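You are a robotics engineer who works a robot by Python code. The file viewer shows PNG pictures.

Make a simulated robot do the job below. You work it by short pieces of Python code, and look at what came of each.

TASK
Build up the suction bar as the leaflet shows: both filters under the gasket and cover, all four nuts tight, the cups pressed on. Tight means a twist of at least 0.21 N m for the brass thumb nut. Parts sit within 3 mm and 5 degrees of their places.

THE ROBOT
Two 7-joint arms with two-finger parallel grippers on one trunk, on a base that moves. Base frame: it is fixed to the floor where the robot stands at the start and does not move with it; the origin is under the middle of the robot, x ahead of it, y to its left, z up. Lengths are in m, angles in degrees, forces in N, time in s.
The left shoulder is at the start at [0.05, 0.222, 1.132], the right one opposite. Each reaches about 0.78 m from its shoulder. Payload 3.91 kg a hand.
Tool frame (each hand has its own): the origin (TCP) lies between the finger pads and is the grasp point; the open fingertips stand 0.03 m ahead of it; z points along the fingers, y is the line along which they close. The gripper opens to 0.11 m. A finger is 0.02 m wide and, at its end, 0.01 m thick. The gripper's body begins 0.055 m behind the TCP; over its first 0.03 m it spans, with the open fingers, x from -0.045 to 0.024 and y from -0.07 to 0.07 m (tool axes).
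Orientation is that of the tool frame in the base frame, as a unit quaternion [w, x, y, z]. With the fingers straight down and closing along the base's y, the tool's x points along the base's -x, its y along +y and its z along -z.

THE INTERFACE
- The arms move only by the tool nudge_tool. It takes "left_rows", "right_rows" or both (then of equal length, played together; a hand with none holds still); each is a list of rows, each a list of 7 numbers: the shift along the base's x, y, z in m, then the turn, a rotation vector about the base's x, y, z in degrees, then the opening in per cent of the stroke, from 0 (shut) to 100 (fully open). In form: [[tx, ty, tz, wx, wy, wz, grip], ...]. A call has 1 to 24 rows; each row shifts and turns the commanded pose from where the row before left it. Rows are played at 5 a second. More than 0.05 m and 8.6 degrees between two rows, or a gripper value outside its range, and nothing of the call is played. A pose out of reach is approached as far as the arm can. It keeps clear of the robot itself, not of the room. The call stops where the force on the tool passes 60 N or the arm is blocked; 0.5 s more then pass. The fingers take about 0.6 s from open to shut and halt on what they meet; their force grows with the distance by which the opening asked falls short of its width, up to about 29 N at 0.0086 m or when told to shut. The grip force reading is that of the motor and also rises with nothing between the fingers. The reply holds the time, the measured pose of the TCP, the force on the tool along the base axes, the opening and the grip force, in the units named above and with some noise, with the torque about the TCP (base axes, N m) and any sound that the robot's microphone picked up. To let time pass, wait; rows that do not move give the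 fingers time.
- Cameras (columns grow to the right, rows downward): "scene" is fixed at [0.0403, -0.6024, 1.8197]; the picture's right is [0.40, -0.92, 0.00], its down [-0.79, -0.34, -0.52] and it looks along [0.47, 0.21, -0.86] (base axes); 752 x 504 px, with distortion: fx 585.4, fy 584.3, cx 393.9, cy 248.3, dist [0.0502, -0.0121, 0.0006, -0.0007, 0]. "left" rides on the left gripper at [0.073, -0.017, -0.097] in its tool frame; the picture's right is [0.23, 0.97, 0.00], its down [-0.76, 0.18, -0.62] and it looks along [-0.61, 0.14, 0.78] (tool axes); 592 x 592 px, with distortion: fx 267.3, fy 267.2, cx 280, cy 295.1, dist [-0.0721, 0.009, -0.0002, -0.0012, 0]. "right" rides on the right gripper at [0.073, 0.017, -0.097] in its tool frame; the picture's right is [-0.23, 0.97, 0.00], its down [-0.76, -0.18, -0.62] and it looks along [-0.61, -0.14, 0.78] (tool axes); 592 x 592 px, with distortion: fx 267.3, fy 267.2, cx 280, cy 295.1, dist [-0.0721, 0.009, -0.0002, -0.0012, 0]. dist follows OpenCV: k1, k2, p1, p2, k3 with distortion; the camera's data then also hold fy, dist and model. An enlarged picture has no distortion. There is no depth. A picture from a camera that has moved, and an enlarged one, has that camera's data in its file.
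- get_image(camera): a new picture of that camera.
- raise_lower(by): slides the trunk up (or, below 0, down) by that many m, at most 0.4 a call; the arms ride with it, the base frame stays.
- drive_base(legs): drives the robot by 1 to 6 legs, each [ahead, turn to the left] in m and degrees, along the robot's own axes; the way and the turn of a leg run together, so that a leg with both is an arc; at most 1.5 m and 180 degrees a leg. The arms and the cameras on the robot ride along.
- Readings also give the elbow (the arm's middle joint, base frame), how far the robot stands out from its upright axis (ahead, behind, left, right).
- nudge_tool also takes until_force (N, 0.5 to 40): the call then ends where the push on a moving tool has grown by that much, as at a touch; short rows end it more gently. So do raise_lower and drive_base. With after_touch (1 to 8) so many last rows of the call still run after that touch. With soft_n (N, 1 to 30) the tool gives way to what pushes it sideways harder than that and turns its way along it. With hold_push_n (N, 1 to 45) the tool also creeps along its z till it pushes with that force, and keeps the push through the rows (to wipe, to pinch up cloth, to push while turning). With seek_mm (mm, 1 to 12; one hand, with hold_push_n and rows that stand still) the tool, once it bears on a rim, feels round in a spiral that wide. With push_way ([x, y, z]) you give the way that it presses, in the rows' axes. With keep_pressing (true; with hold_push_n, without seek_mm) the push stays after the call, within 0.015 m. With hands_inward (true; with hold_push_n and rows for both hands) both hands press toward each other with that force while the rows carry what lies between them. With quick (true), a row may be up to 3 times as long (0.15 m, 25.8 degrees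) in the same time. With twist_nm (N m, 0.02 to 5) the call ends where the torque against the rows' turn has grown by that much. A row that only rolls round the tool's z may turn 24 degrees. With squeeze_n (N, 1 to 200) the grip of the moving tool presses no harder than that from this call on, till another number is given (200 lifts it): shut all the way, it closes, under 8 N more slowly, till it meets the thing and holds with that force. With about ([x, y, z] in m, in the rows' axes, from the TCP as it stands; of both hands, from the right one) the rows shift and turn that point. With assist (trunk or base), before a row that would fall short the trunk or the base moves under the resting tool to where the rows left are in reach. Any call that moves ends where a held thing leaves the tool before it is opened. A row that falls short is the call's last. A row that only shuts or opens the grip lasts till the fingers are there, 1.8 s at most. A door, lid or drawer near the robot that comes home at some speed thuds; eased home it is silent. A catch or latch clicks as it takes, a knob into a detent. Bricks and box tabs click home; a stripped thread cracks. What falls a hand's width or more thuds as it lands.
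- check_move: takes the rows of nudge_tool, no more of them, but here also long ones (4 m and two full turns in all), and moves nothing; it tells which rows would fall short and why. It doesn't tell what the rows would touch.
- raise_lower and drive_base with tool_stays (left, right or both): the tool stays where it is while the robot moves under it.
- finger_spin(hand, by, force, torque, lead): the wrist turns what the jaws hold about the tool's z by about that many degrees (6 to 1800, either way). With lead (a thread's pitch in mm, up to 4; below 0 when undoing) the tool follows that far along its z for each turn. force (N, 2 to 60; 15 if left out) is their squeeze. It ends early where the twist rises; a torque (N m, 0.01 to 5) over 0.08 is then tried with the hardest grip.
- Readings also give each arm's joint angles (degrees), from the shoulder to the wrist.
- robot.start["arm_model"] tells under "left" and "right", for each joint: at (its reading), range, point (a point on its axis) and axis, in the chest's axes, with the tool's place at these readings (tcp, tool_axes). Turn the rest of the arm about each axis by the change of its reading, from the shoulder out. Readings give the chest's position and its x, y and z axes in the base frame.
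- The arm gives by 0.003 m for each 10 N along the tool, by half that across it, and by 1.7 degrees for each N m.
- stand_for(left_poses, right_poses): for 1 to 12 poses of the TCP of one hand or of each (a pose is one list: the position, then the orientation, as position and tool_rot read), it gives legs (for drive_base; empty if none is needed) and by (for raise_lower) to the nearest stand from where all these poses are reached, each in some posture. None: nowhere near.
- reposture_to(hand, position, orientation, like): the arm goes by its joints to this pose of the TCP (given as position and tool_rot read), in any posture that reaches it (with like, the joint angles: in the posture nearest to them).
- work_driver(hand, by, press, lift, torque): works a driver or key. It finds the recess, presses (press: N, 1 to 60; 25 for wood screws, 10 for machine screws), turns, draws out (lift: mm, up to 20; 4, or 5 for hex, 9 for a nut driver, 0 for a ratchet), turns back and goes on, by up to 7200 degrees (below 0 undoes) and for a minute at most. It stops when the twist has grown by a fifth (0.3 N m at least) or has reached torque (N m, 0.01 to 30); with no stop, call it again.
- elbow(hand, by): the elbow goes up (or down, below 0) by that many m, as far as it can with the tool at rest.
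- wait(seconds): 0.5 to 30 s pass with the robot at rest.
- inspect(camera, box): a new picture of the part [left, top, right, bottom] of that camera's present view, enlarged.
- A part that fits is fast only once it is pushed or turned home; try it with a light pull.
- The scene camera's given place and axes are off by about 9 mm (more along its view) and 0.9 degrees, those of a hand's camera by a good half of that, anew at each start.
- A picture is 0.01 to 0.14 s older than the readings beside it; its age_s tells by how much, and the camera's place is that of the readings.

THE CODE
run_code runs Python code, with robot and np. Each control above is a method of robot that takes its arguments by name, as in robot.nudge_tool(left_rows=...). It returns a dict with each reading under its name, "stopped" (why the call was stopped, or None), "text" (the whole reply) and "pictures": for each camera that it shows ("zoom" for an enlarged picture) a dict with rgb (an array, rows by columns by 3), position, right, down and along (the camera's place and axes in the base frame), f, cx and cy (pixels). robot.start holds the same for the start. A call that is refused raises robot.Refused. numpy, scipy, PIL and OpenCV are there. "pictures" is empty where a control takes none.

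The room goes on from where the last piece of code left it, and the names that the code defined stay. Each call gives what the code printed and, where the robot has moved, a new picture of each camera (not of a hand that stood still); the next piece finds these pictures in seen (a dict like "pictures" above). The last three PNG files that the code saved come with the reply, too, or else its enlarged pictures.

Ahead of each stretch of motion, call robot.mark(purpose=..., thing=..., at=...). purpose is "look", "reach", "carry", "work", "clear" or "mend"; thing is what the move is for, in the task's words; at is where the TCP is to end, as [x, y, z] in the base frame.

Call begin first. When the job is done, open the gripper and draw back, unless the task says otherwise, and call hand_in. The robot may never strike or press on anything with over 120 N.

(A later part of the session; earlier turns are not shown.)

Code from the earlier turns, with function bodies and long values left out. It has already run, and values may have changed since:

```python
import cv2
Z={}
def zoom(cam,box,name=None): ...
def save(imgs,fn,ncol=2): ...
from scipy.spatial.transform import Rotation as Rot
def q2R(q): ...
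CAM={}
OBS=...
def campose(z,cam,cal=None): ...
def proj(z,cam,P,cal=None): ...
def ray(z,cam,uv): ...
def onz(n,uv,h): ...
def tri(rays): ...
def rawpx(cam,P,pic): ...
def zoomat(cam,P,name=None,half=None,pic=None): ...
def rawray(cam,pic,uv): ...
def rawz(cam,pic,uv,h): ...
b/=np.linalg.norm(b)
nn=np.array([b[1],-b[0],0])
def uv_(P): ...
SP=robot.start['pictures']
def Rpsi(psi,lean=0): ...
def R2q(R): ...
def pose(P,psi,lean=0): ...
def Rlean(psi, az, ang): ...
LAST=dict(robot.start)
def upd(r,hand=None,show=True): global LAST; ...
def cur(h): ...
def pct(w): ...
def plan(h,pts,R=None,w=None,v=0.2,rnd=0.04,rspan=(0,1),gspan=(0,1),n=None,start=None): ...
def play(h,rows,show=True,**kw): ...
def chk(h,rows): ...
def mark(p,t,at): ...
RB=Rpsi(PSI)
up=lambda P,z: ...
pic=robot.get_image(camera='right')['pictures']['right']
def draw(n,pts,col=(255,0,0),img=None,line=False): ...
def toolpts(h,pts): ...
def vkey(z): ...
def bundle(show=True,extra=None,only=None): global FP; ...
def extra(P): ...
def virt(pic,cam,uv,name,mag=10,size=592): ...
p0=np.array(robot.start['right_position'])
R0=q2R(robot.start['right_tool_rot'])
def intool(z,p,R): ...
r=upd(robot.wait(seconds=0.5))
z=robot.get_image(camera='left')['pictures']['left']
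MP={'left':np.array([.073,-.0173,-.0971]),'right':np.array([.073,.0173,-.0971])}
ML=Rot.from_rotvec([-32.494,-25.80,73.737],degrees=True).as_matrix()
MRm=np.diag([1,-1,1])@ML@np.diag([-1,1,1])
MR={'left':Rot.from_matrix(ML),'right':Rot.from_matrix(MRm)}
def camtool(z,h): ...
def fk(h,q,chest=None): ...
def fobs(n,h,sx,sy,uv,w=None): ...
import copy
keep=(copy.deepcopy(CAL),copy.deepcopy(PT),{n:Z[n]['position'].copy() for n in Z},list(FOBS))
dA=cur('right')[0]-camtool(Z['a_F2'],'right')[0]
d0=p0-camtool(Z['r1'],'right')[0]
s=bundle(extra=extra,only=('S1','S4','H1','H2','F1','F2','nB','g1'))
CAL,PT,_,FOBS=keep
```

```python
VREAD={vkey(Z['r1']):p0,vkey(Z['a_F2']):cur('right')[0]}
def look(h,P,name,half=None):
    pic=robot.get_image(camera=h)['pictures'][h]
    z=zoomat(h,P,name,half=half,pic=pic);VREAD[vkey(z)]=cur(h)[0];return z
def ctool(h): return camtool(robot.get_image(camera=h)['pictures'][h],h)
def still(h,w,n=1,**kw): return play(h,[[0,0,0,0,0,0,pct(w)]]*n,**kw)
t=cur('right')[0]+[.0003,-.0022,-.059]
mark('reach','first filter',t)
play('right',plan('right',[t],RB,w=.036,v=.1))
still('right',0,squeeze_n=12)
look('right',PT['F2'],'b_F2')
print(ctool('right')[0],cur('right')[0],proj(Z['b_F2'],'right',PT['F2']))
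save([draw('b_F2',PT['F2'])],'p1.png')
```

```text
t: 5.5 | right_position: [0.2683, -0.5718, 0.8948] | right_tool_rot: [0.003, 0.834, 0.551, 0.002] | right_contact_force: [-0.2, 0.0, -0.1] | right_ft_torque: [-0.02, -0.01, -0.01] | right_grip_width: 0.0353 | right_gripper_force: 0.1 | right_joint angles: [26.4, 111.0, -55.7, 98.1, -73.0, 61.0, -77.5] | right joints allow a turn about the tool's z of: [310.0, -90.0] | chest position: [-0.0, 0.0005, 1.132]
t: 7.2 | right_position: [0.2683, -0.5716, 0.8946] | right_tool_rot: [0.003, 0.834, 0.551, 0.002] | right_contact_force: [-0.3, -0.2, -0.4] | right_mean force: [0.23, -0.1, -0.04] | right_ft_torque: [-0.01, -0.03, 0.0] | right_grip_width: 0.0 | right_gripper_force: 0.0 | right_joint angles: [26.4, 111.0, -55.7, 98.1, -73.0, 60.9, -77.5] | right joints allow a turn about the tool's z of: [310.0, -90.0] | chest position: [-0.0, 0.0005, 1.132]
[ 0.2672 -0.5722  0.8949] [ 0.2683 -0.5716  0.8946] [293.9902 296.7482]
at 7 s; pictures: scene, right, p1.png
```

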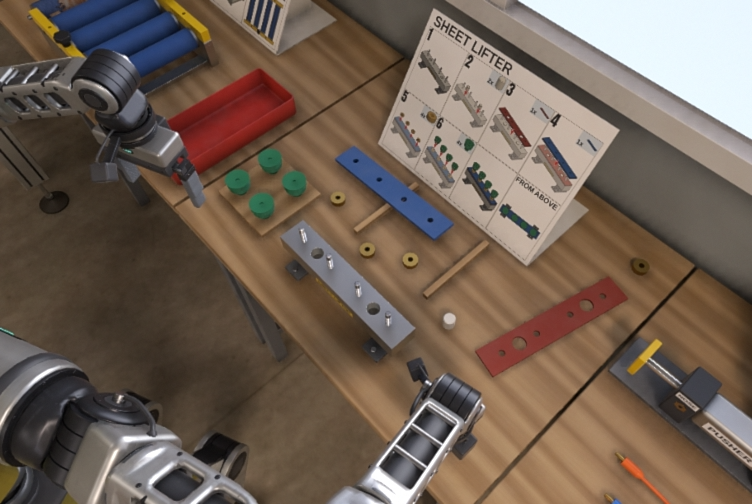

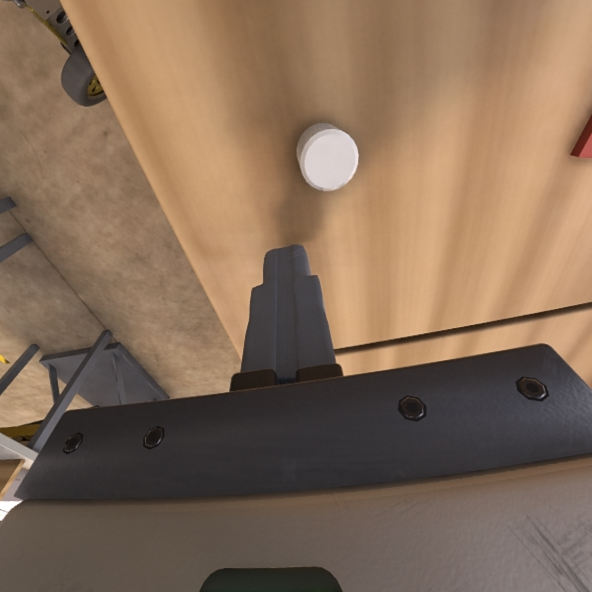

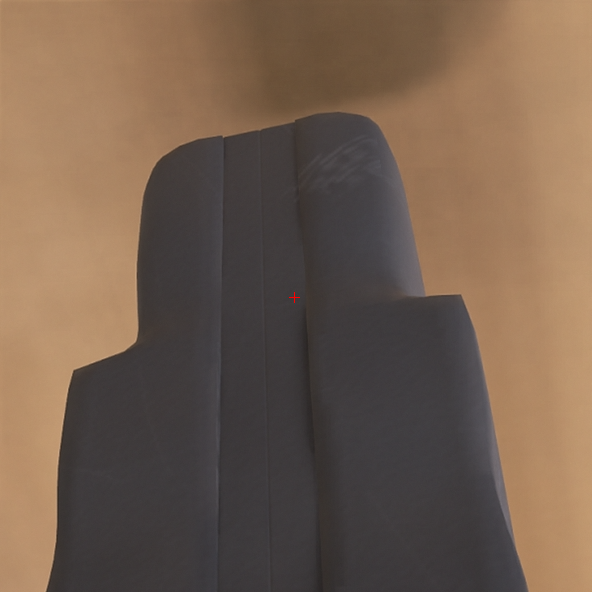

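```python
pic=robot.get_image(camera='right')['pictures']['right']
Pn=rawz('right',pic,(329,160),.875);print(Pn,Pn-PT['F2'],cur('right')[1].inv().apply(Pn-ctool('right')[0]))
a=[look('right',Pn,'b_F2'),zoomat('scene',Pn,'b_s',half=63),zoom('right',[255,235,315,295],'b_f'),zoom('right',[532,105,592,165],'b_g')]
CAM['b_f']=CAM['b_g']='right'
save([draw('b_F2',Pn),draw('b_s',[Pn,PT['F2']]),a[2],draw('b_g',PT['gc2'])],'p1.png')
```

```text
[ 0.3095 -0.5395  0.875 ] [0.0424 0.0341 0.0007] [0.0466 0.0259 0.0201]
at 7 s; pictures: p1.png
```

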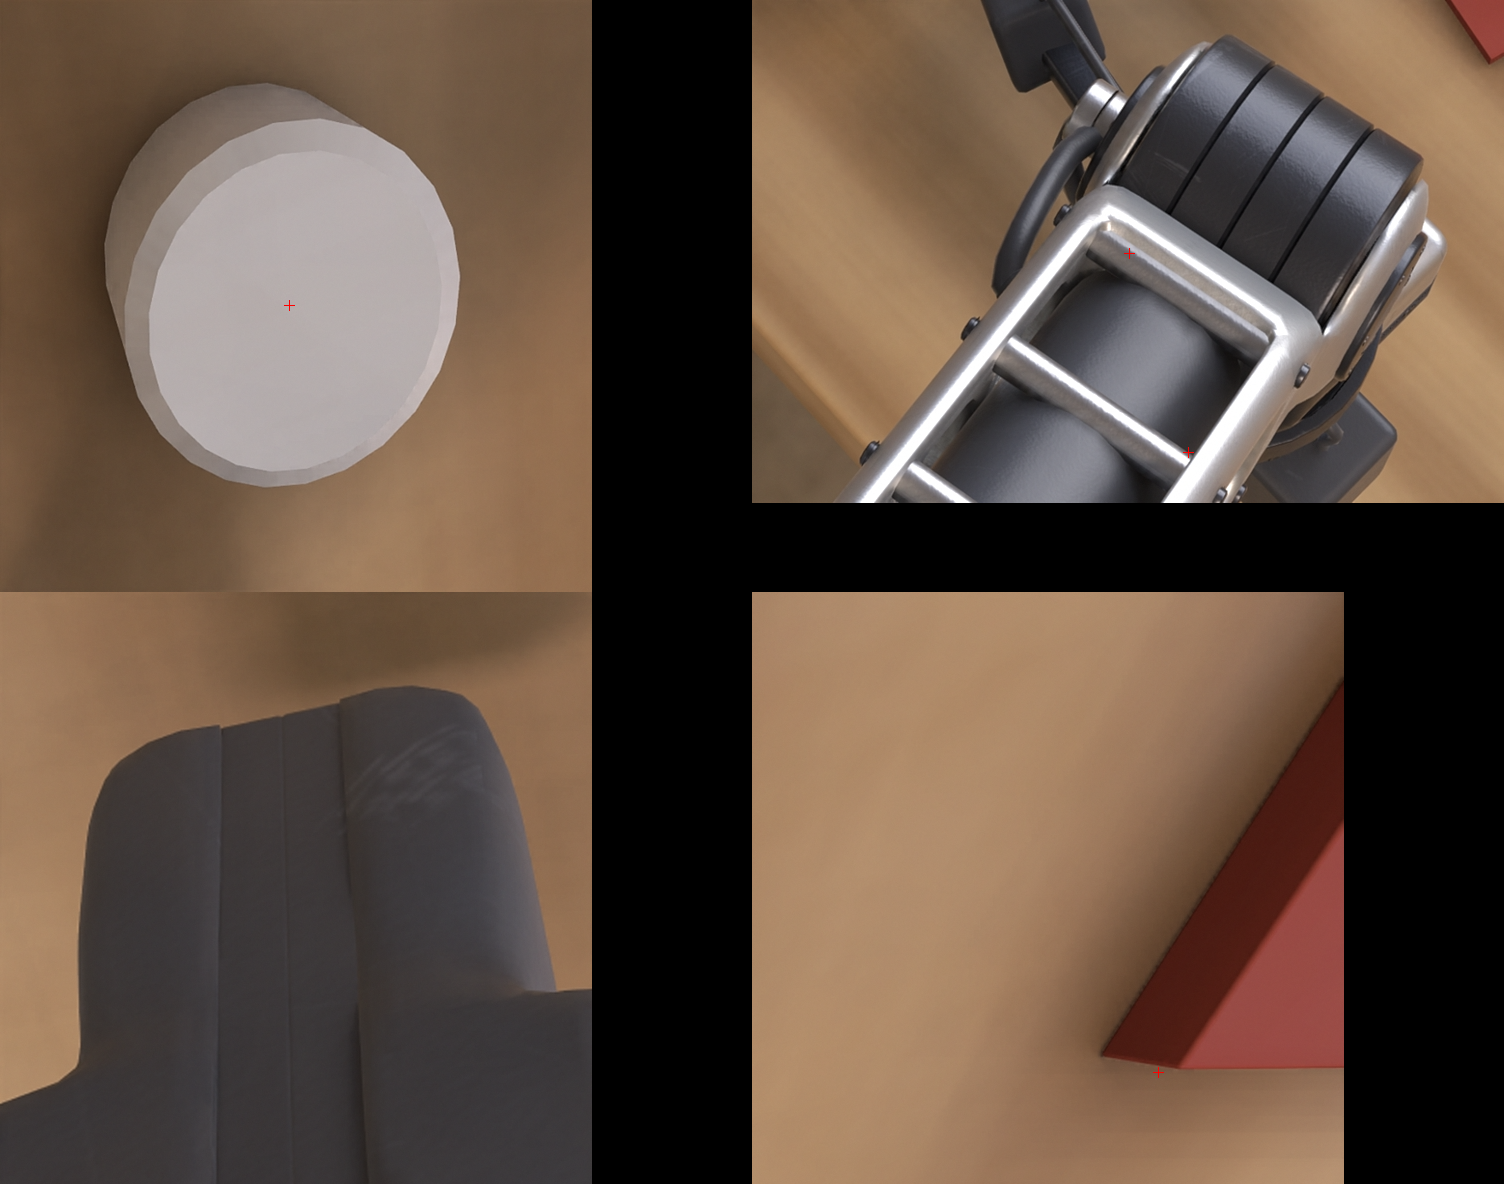

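```python
from scipy.ndimage import map_coordinates,gaussian_filter
def rectify(n,C,half=.02,res=None,h=None,ax=None):
    C=np.array(C,float);res=res or half/250
    e1,e2=ax if ax is not None else (-b,-nn)
    g=np.arange(-half,half,res);X,Y=np.meshgrid(g,g)
    uv=proj(Z[n],CAM[n],C+X[...,None]*e1+Y[...,None]*e2).astype(np.float32)
    return cv2.remap(Z[n]['rgb'],uv[...,0],uv[...,1],cv2.INTER_LINEAR)
def circ(C,r,N=72): t=np.linspace(0,2*np.pi,N,endpoint=False);return np.asarray(C)+r*np.stack([np.cos(t),np.sin(t),0*t],1)
def fitcirc(n,C,r,srch=.002,dr=.08,ang=None):
    "best horizontal circle at height C[2]: returns centre, radius"
    im=gaussian_filter(Z[n]['rgb'].astype(float),(1,1,0));C=np.array(C,float)
    t=np.linspace(0,2*np.pi,72,endpoint=False) if ang is None else np.radians(np.linspace(*ang,50))
    U=np.stack([np.cos(t),np.sin(t),0*t],1)
    e=1.5*np.linalg.norm(C-Z[n]['position'])/Z[n]['f']
    def samp(P):
        uv=proj(Z[n],CAM[n],P);return np.stack([map_coordinates(im[...,k],[uv[...,1],uv[...,0]],order=1,mode='nearest') for k in range(3)],-1)
    def score(Cs,rs,e):
        d=samp(Cs[:,None]+(rs[:,None,None]+e)*U)-samp(Cs[:,None]+(rs[:,None,None]-e)*U)
        return np.sqrt(np.linalg.norm(d,axis=-1)).mean(1)
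    sr=dr*r
    for it in range(4):
        g=np.linspace(-srch,srch,21 if it==0 else 9);gr=np.linspace(-sr,sr,7)
        X,Y,Rr=[a.ravel() for a in np.meshgrid(g,g,gr)]
        Cs=C+np.stack([X,Y,0*X],1);sc=score(Cs,r+Rr,max(e,(g[1]-g[0])*.7));i=np.argmax(sc)
        C=Cs[i];r=r+Rr[i];srch=(g[1]-g[0])*1.3;sr=(gr[1]-gr[0])*1.2
    return C,r
for n,uv in (('a_F2',(332.5,324.5)),('b_F2',(295,311)),('r4',(284,281)),('s_F1',(384,252)),('fil2',(370,257))):
    C,r=fitcirc(n,onz(n,uv,.875),.0093,.0006,.05);print(n,C,2*r,np.linalg.norm(C-Z[n]['position']))
for n,k in (('l_H1','H1'),('s_S4','H2'),('r1','H2')): print(n,fitcirc(n,PT[k],.012,.001))
Pn,r=fitcirc('b_F2',onz('b_F2',(295,311),.875),.0093,.0006,.05)
Pa,_=fitcirc('a_F2',onz('a_F2',(332.5,324.5),.875),.0093,.0006,.05)
ims=[]
for n,P in (('a_F2',Pa),('b_F2',Pn),('s_F1',onz('s_F1',(384,252),.875))):
    im=None
    for dz,rr in ((0,.0093),(-.0015,.0109),(-.0235,.0109)): im=draw(n,circ(P+[0,0,dz],rr),img=im,line=True)
    ims.append(im)
im=None
for dz in (0,-.020,-.024): im=draw('l_H1',circ(onz('l_H1',(299,306.5),.921)+[0,0,dz],.012),img=im,line=True)
save(ims+[im],'p1.png')
```

```text
a_F2 [ 0.2674 -0.574   0.875 ] 0.019797839999999997 0.19291432051196108
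b_F2 [ 0.3093 -0.5405  0.875 ] 0.01912576 0.12062204756160073
r4 [ 0.2669 -0.573   0.875 ] 0.019728399999999997 0.5148273262729205
s_F1 [ 0.4715 -0.5071  0.875 ] 0.0189596 1.0428298395808318
fil2 [ 0.2675 -0.5742  0.875 ] 0.02011032 0.9720390784204345
l_H1 (array([ 0.4735, -0.2487,  0.9208]), np.float64(0.0119488))
s_S4 (array([ 0.4143, -0.3866,  0.9208]), np.float64(0.0119232))
r1 (array([ 0.4143, -0.386 ,  0.9208]), np.float64(0.0119488))
at 7 s; pictures: p1.png
```

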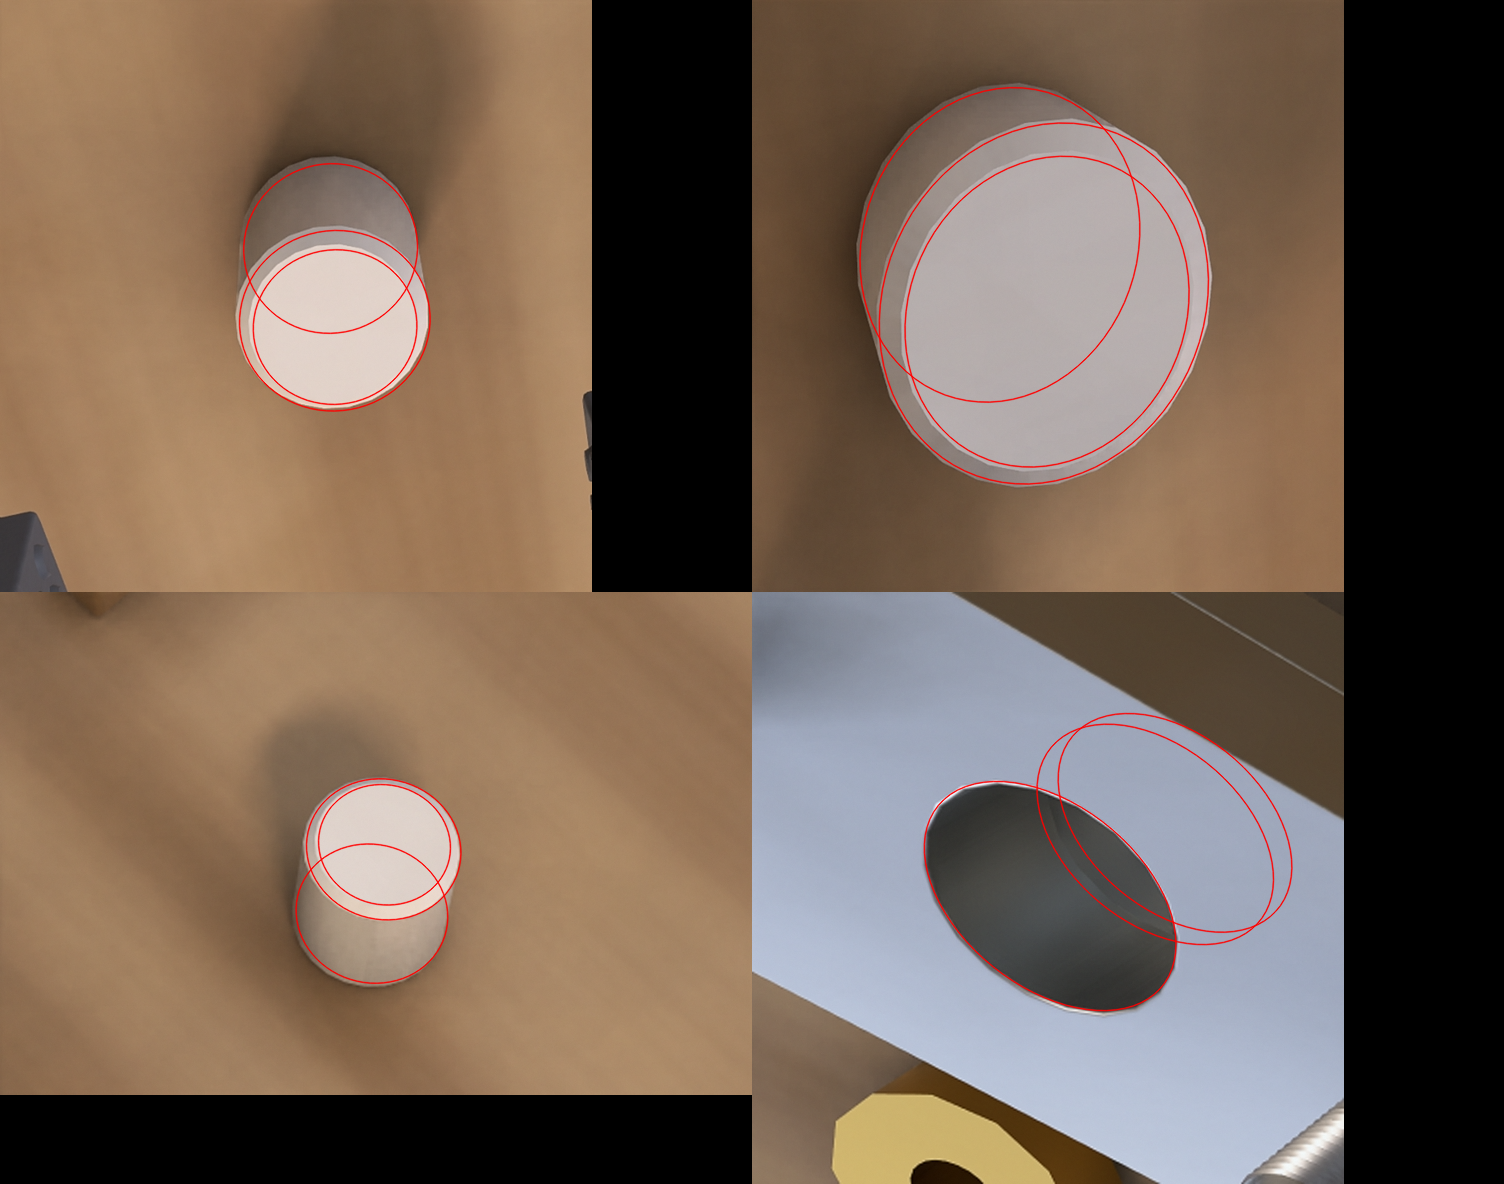

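```python
OBS['b_g']=dict(gc2=(429,476))
CR={'left':q2R([0,0,1,0]),'right':cur('right')[1]}
def act(h): return ctool(h)
def go(h,pts,R=None,w=None,kw={},show=True,**pk):
    p,Ra=act(h)
    rows=plan(h,pts,R,w,start=(p,CR[h]),**pk)
    r=play(h,rows,show=show,**kw)
    if R is not None: CR[h]=R if not r['stopped'] else cur(h)[1]
    p,Ra=act(h)
    print('  at',p,'err mm',np.round((p-pts[-1])*1e3,1),'rot err',np.round((Ra*CR[h].inv()).as_rotvec(degrees=True),2),'read-cam',np.round((cur(h)[0]-p)*1e3,1))
    return r
def upd(r,hand=None,show=True):
    LAST.update({k:v for k,v in r.items() if k!='pictures'})
    if show:
        skip=('trunk travel','stands out','chest','left_elbow','right_elbow','robot x','right joints allow','left joints allow','right_tool_rot','left_tool_rot')
        other={'left':'right_','right':'left_',None:'###'}[hand]
        print(' | '.join(l.replace((hand or '#')+'_','') for l in r['text'].split('\n') if not l.startswith(skip) and not l.startswith(other)))
    return r
p,_=act('right');t=up(Pn,.875+.017)
mark('mend','first filter',t)
go('right',[up(p,.925),up(Pn,.925),t],RB,w=.042,v=.09,rnd=.015,gspan=(0,.25))
look('right',Pn,'c_F2',half=75)
im=None
for dz,rr in ((0,.0095),(-.0015,.011)): im=draw('c_F2',circ(Pn+[0,0,dz],rr),img=im,line=True)
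save([im],'p1.png')
```

```text
t: 9.2 | position: [0.3112, -0.5383, 0.8933] | contact_force: [-0.2, -0.6, 0.0] | ft_torque: [0.01, -0.02, 0.0] | grip_width: 0.0413 | gripper_force: 0.0 | joint angles: [22.0, 103.4, -43.5, 98.4, -80.0, 67.8, -68.1]
  at [ 0.31   -0.5393  0.8923] err mm [0.8 1.2 0.3] rot err [-0.02 -0.14  0.14] read-cam [1.2 1.  1. ]
at 9 s; pictures: scene, right, p1.png
```

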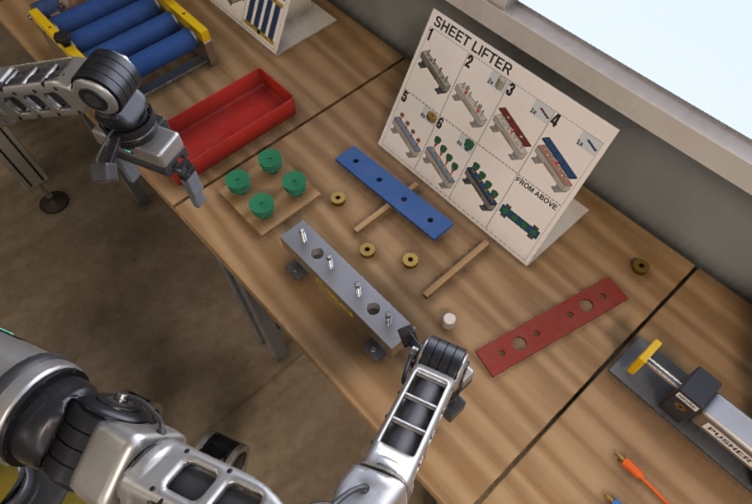

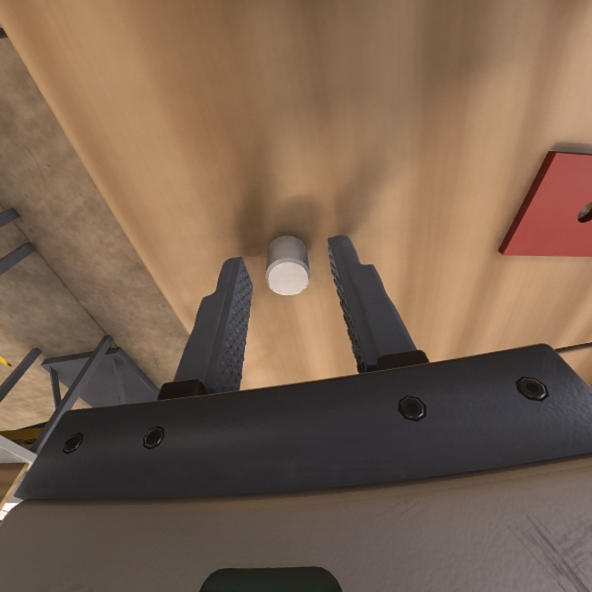

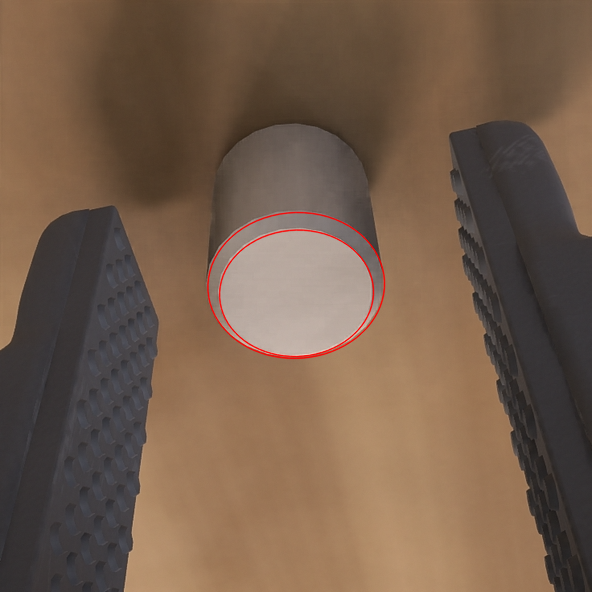

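```python
OBS['b_F2']=dict(F2b=tuple(proj(Z['b_F2'],'right',Pn)))
C,r_=fitcirc('c_F2',Pn,.0095,.0006,.02);OBS['c_F2']=dict(F2b=tuple(proj(Z['c_F2'],'right',C)));print(C,r_)
play('right',[[0,0,0,0,0,0,pct(w)] for w in (.028,.014)],squeeze_n=10)
look('right',Pn,'d_F2',half=75)
im=None
for dz,rr in ((0,.0095),(-.0015,.011)): im=draw('d_F2',circ(Pn+[0,0,dz],rr),img=im,line=True)
save([im],'p1.png')
```

```text
[ 0.3092 -0.5404  0.875 ] 0.009641866666666667
t: 11.0 | position: [0.3112, -0.5383, 0.8933] | contact_force: [0.8, 0.2, -0.5] | mean force: [-0.09, -0.11, 0.21] | ft_torque: [0.04, 0.01, 0.0] | grip_width: 0.0213 | gripper_force: 8.3 | joint angles: [22.0, 103.4, -43.5, 98.4, -80.0, 67.8, -68.1]
at 11 s; pictures: scene, right, p1.png
```

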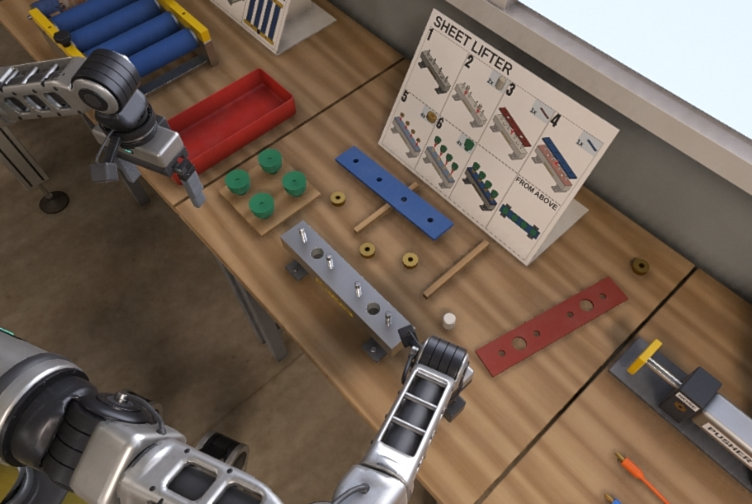

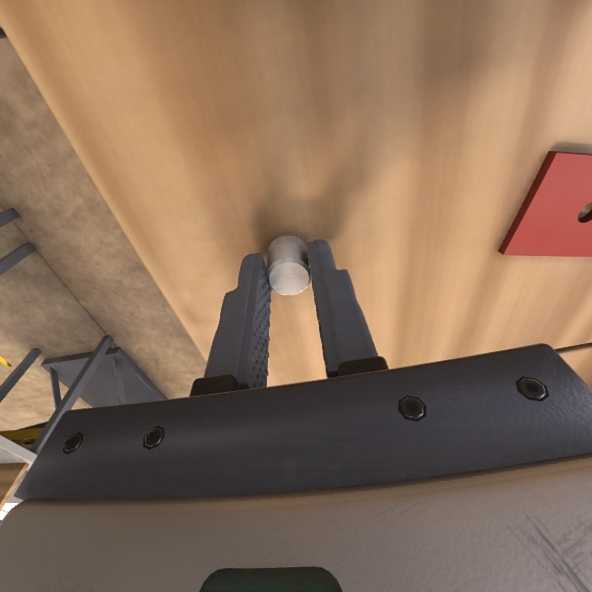

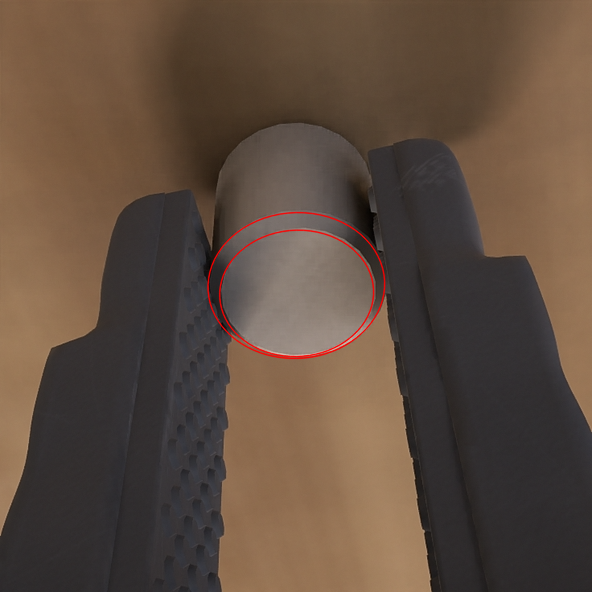

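```python
C,r_=fitcirc('d_F2',Pn,.0095,.0008,.02);p,Ra=act('right');HELD=Ra.inv().apply(C-p);print('held top in tool',HELD)
t=PT['H2']+[0,0,.0255+.018]-RB.apply(HELD)
mark('carry','first filter',t-[0,0,.029])
go('right',[up(p,1.03),up(t,1.03),t],RB,v=.16,rnd=.04)
p,Ra=act('right');Pf=p+Ra.apply(HELD)
look('right',PT['H2'],'e_H2',half=60);look('right',PT['S3'],'e_S3',half=40);look('right',PT['cFR'],'e_c',half=70);look('right',PT['cNR'],'e_d',half=40)
im=draw('e_H2',circ(PT['H2'],.012),line=True);im=draw('e_H2',circ(Pf,.0095),img=im,line=True)
save([im,draw('e_S3',PT['S3']),draw('e_c',[PT['cFR'],PT['F1']]),draw('e_d',PT['cNR'])],'p1.png')
```

```text
held top in tool [-0.0014  0.      0.0173]
t: 14.5 | position: [0.4144, -0.3858, 0.9817] | contact_force: [0.3, -0.6, -0.5] | ft_torque: [0.01, -0.02, -0.01] | grip_width: 0.0213 | gripper_force: 8.1 | joint angles: [-32.0, 121.9, 20.2, 101.6, -65.6, 70.5, -45.3]
  at [ 0.413  -0.3873  0.982 ] err mm [-1.9 -2.1  0.4] rot err [-0.05 -0.06  0.16] read-cam [ 1.4  1.5 -0.3]
at 14 s; pictures: scene, right, p1.png
```

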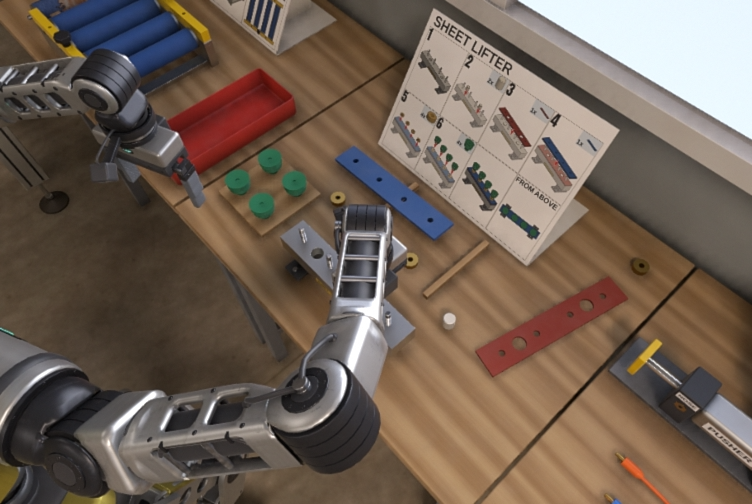

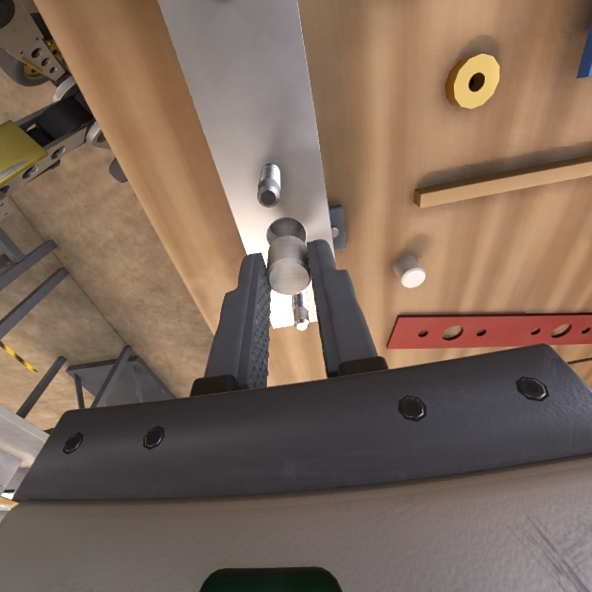

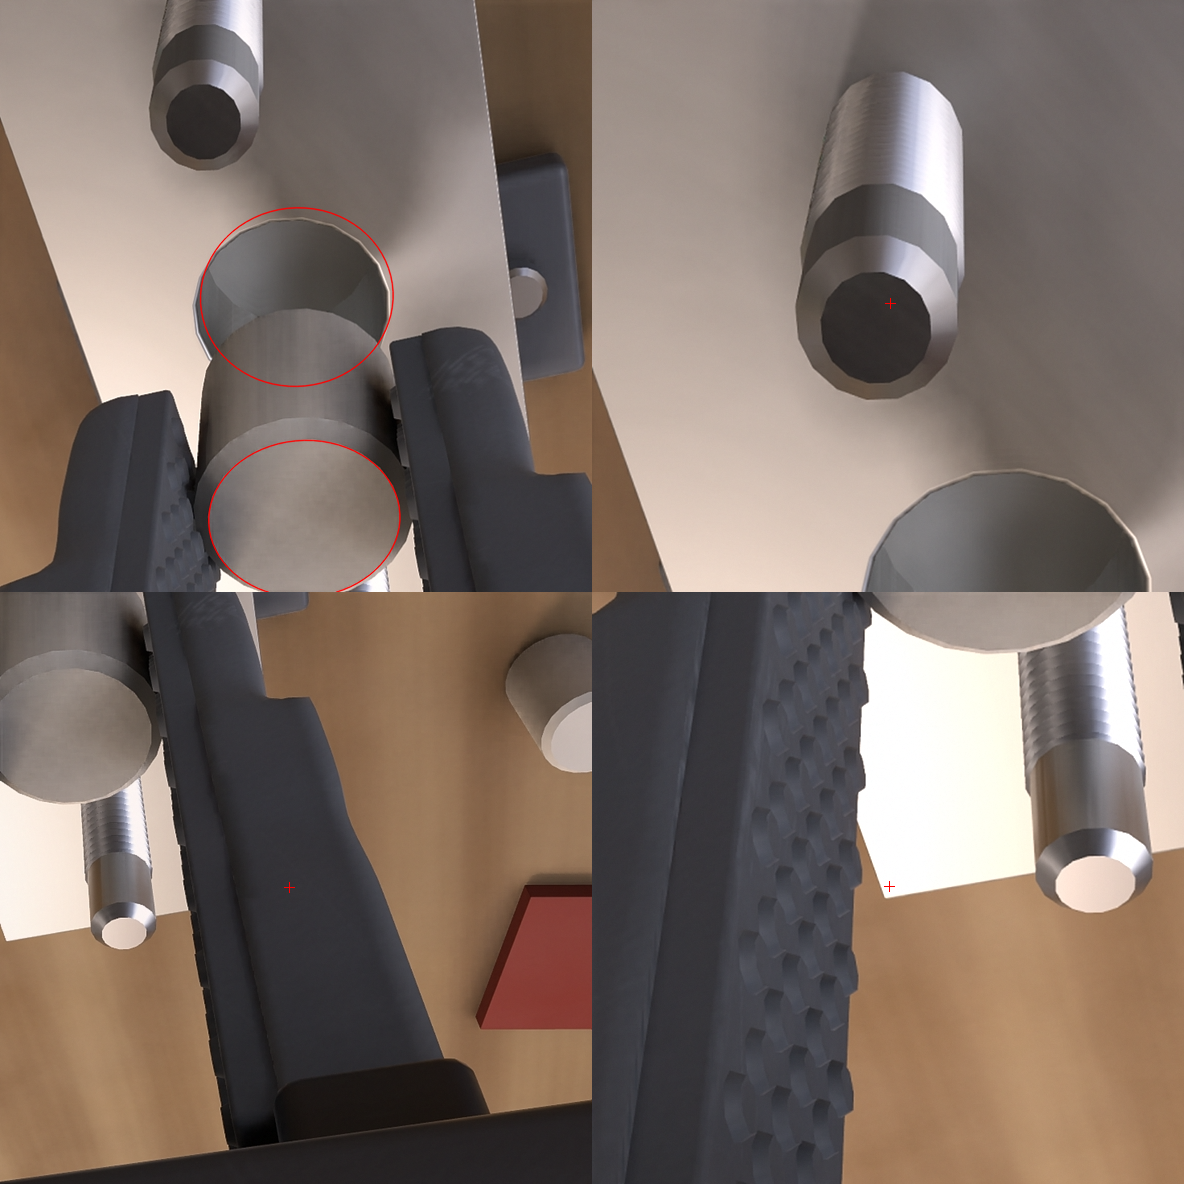

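```python
OBS['e_S3']=dict(S3=(284,327));OBS['e_d']=dict(S4=(503.5,292),cNR=(294,306))
def addc(n,k,r,srch=.003,dr=.04,ang=None,P=None):
    C,r2=fitcirc(n,PT[k] if P is None else P,r,srch,dr,ang);OBS.setdefault(n,{})[k]=tuple(proj(Z[n],CAM[n],C))
    print(n,k,C,'d %.2f'%(2e3*r2),np.round((C-(PT[k] if P is None else P))*1e3,1));return C,r2
ims=[]
C,r2=addc('e_H2','H2',.012,ang=(-25,160));ims.append(draw('e_H2',circ(C,r2),line=True))
look('right',PT['nC'],'e_nC');C,r2=addc('e_nC','nC',.0052);ims.append(draw('e_nC',circ(C,r2),line=True))
look('right',PT['F1'],'e_F1',half=35);C,r2=addc('e_F1','F1',.0095,dr=.02);ims.append(draw('e_F1',circ(C,r2),line=True))
look('right',onz('gask',(208,327),.853),'e_g',half=70);im=None
for k in ('g1','g2','b1'):
    C,r2=addc('e_g',k,.006 if k[0]=='g' else .013,srch=.004,dr=.08,P=onz('gask',OBS['gask'][k],.853));im=draw('e_g',circ(C,r2),img=im,line=True)
save(ims+[im],'p1.png')
```

```text
e_H2 H2 [ 0.413  -0.3873  0.9208] d 24.06 [-1.4 -0.8  0. ]
e_nC nC [ 0.5615 -0.394   0.861 ] d 10.61 [-0.8 -0.7  0. ]
e_F1 F1 [ 0.471  -0.5091  0.8743] d 19.21 [-0.7 -2.1  0. ]
e_g g1 [ 0.4554 -0.6155  0.853 ] d 12.02 [-0.8 -3.2  0. ]
e_g g2 [ 0.5167 -0.6603  0.853 ] d 11.98 [ 0.  -3.3  0. ]
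e_g b1 [ 0.4861 -0.6379  0.853 ] d 25.77 [-0.7 -3.3  0. ]
at 14 s; pictures: p1.png
```

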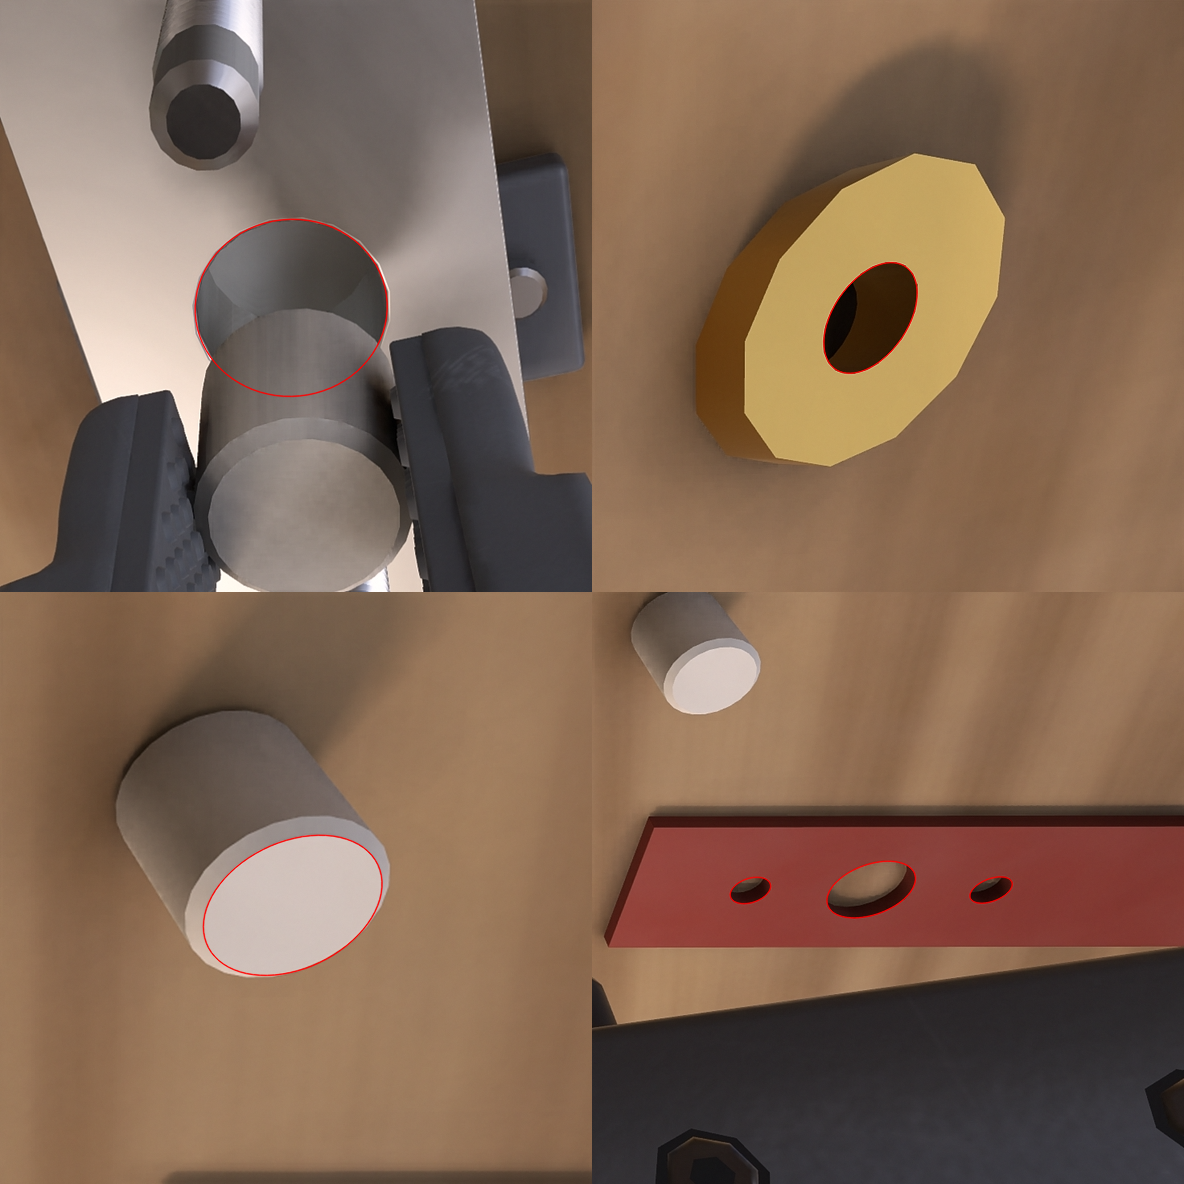

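```python
OBS['gask'].pop('gc2');OBS['gask'].pop('gc1');OBS['e_g'].update(gc1=(61,235),gc2=(17,354))
def extra(P):
    r=[]
    for grp in (('S1','S2','S3','S4'),('H1','H2','cFL','cNL','cFR','cNR'),('nA','nB','nC','nD'),('F1','F2','F2b'),('uFL','uFR','uNR','uNL'),('g1','g2','g3','g4','b1','b2','gc1','gc2')):
        g=[P[k][2] for k in grp if k in P];r+=[(z-np.mean(g))/.0002 for z in g]
    for k,f in (('S2',1/3),('S3',2/3),('H1',1/6),('H2',5/6)):
        r+=list((P[k]-(P['S1']*(1-f)+P['S4']*f))[:2]/.00015)
    return r
s=bundle(extra=extra,only=('S1','S3','S4','H1','H2','F1','F2b','nC','g1'));print(np.linalg.norm(PT['S1']-PT['S4'])/3)
C,r_=fitcirc('d_F2',PT['F2b'],.0095,.0012,.02);p,Ra=camtool(Z['d_F2'],'right');HELD=Ra.inv().apply(C-p);print('held',HELD,r_)
Hh=onz('e_H2',OBS['e_H2']['H2'],PT['H2'][2]);p,Ra=act('right');print('hole',Hh,'filter bottom',p+Ra.apply(HELD+[0,0,.0255]))
```

```text
rms 0.43 [(('barR', 'F1'), np.float64(1.9)), (np.int64(17), np.float64(1.7)), (('l_S1', 'S1'), np.float64(-1.5)), (np.int64(15), np.float64(-1.3))] finger [ 9.7488  0.9682 29.784 ]
scene [-6.4  0.4 -5. ] [ 0.45 -0.44 -0.34] sd [2.  1.9 1.6]
left [-1.5 -2.9  1.1] [-0.    0.15 -0.07] sd [0.4 0.6 0.8]
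right [-3.9 -3.7  8.3] [ 0.16 -0.16  0.22] sd [0.3 0.5 0.8]
S1 [ 0.4871 -0.2134  0.9621] [0.5 0.4 0.9]
H1 [ 0.4724 -0.248   0.9219] [0.5 0.4 1. ]
S3 [ 0.4286 -0.3517  0.9622] [0.4 0.4 0.9]
S4 [ 0.3995 -0.4209  0.9621] [0.3 0.4 0.9]
H2 [ 0.414  -0.3863  0.9219] [0.4 0.4 0.9]
F1 [ 0.4713 -0.5066  0.8758] [0.5 0.6 1. ]
nC [ 0.5613 -0.3929  0.8625] [0.8 0.6 1.2]
g1 [ 0.4559 -0.6116  0.8548] [0.6 0.7 1.1]
F2b [ 0.3092 -0.5402  0.8757] [0.3 0.5 1. ]
0.07509256593713652
held [-0.001   0.0001  0.0166] 0.009578533333333333
hole [ 0.4133 -0.3868  0.9219] filter bottom [ 0.4128 -0.3883  0.9399]
at 14 s; pictures: none, as the robot has not moved
```

```python
Hm=(Hh*.7+PT['H2']*.3);t=up(Hm-Ra.apply(HELD+[0,0,.0255]),.9535)
mark('carry','first filter',t)
go('right',[up(t,.972),t],v=.03,rnd=.004,kw=dict(until_force=4))
look('right',PT['H2'],'tmp',half=70);save([Z['tmp']],'p1.png')
```

```text
t: 16.4 | position: [0.4158, -0.3834, 0.9541] | contact_force: [-0.1, -0.6, -0.3] | ft_torque: [0.0, -0.03, 0.0] | grip_width: 0.0213 | gripper_force: 7.6 | joint angles: [-36.3, 122.4, 19.9, 101.9, -67.1, 66.0, -44.5]
  at [ 0.4159 -0.3838  0.9535] err mm [2.2 1.8 0. ] rot err [ 0.02 -0.05  0.08] read-cam [-0.1  0.4  0.6]
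at 16 s; pictures: scene, right, p1.png
```

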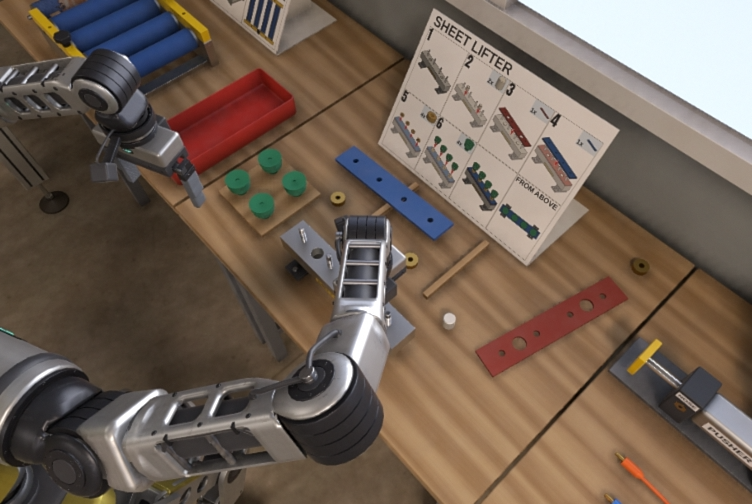

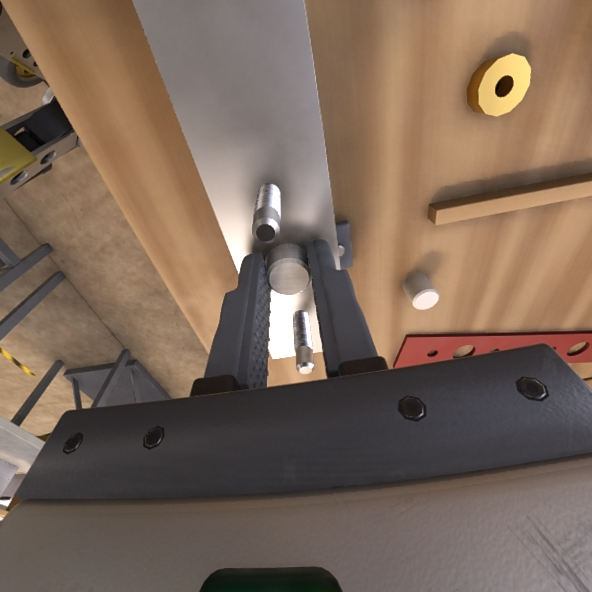

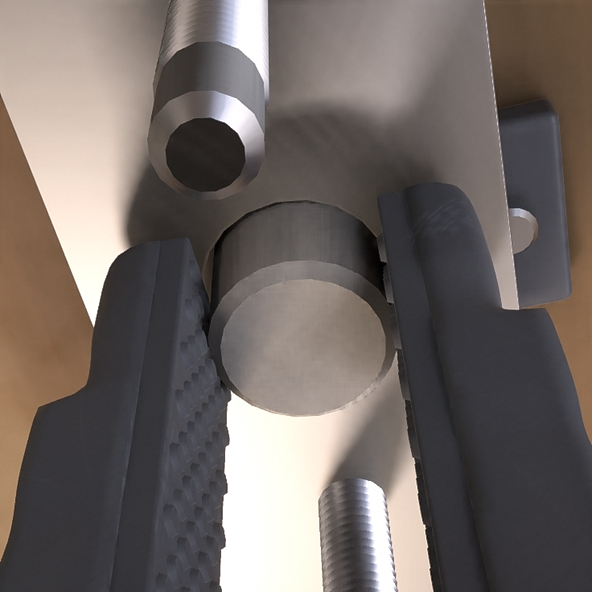

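```python
look('right',PT['S3'],'f_S3',half=30);look('right',PT['S4'],'f_S4',half=30);look('right',PT['F1'],'f_F1',half=35);look('right',PT['nC'],'f_nC')
ims=[]
for n,k,r in (('f_S3','S3',.003),('f_S4','S4',.003),('f_F1','F1',.0095),('f_nC','nC',.0053),('e_S3','S3',.003),('e_d','S4',.003),('e_F1','F1',.0095),('e_nC','nC',.0053)):
    C,r2=addc(n,k,r,.0025,.06 if k[0]=='S' else .02);ims.append(cv2.resize(draw(n,circ(C,r2),line=True),None,fx=.5,fy=.5,interpolation=cv2.INTER_AREA))
save(ims,'p1.png',4)
```

```text
f_S3 S3 [ 0.4298 -0.3504  0.9622] d 6.13 [1.1 1.3 0. ]
f_S4 S4 [ 0.4006 -0.4195  0.9621] d 6.17 [1.1 1.4 0. ]
f_F1 F1 [ 0.4722 -0.5055  0.8758] d 18.96 [1.  1.2 0. ]
f_nC nC [ 0.5621 -0.3915  0.8625] d 10.51 [0.8 1.3 0. ]
e_S3 S3 [ 0.428  -0.3522  0.9622] d 6.16 [-0.7 -0.5  0. ]
e_d S4 [ 0.3988 -0.4216  0.9621] d 6.19 [-0.7 -0.7  0. ]
e_F1 F1 [ 0.4709 -0.5076  0.8758] d 19.08 [-0.4 -1.   0. ]
e_nC nC [ 0.5608 -0.3933  0.8625] d 10.54 [-0.5 -0.5  0. ]
at 16 s; pictures: p1.png
```

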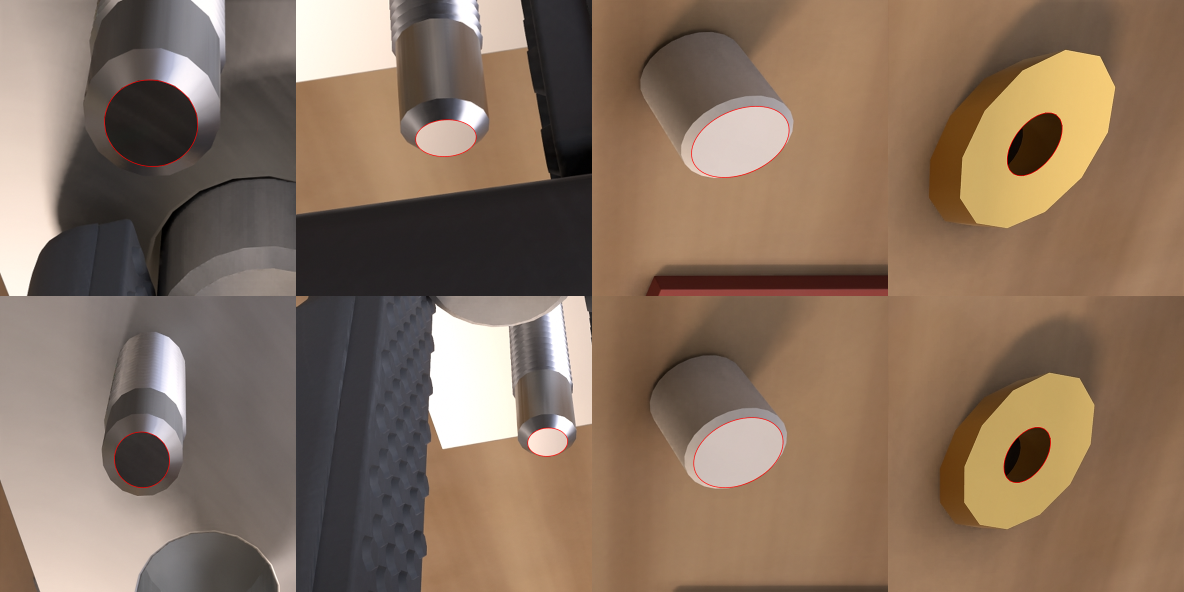

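```python
WR=.6
done=set()
for n,z in Z.items():
    if CAM.get(n)=='right' and id(z) not in done:
        ks=list(VREAD);k=min(ks,key=lambda k:np.linalg.norm(np.array(k)-z['position']))
        z['position']=z['position']+WR*(VREAD[k]-camtool(z,'right')[0]);done.add(id(z))
FOBS=[(n,h,*camtool(Z[n],h),w,sx,sy,uv) for n,h,p,R,w,sx,sy,uv in FOBS]
def look(h,P,name,half=None):
    pic=robot.get_image(camera=h)['pictures'][h]
    z=zoomat(h,P,name,half=half,pic=pic)
    if h!='scene': z['position']=z['position']+WR*(cur(h)[0]-camtool(z,h)[0])
    return z
def act(h):
    p,R=ctool(h);return p+WR*(cur(h)[0]-p),R
p,_=act('right')
mark('clear','first filter',up(p,1.02))
still('right',.030)
t=up(PT['F1'],PT['F1'][2]+.017)
mark('reach','second filter',t)
go('right',[up(p,1.02),up(t,1.0),t],RB,w=.042,v=.16,rnd=.04,gspan=(0,.4))
look('right',PT['F1'],'g_F1',half=75);C,r2=addc('g_F1','F1',.0095,.003,.02)
look('scene',PT['H2'],'tmp')
save([draw('g_F1',circ(C,r2),line=True),Z['tmp']],'p1.png')
```

```text
t: 16.7 | position: [0.4159, -0.3834, 0.9541] | contact_force: [-0.2, -0.1, 0.9] | mean force: [-0.09, 0.07, -0.19] | ft_torque: [-0.02, -0.04, 0.02] | grip_width: 0.0302 | gripper_force: 0.0 | joint angles: [-36.3, 122.4, 19.9, 101.9, -67.1, 66.0, -44.5]
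t: 19.6 | position: [0.4724, -0.509, 0.893] | contact_force: [-0.4, 0.5, -0.3] | ft_torque: [0.02, 0.02, -0.01] | grip_width: 0.0416 | gripper_force: 0.1 | joint angles: [-60.4, 124.8, 25.2, 66.6, -55.7, 63.0, -73.8]
  at [ 0.4716 -0.5085  0.893 ] err mm [ 0.3 -1.9  0.2] rot err [ 0.   -0.19  0.01] read-cam [ 0.8 -0.5 -0. ]
g_F1 F1 [ 0.4717 -0.5065  0.8758] d 19.35 [0.5 0.2 0. ]
at 20 s; pictures: scene, right, p1.png
```

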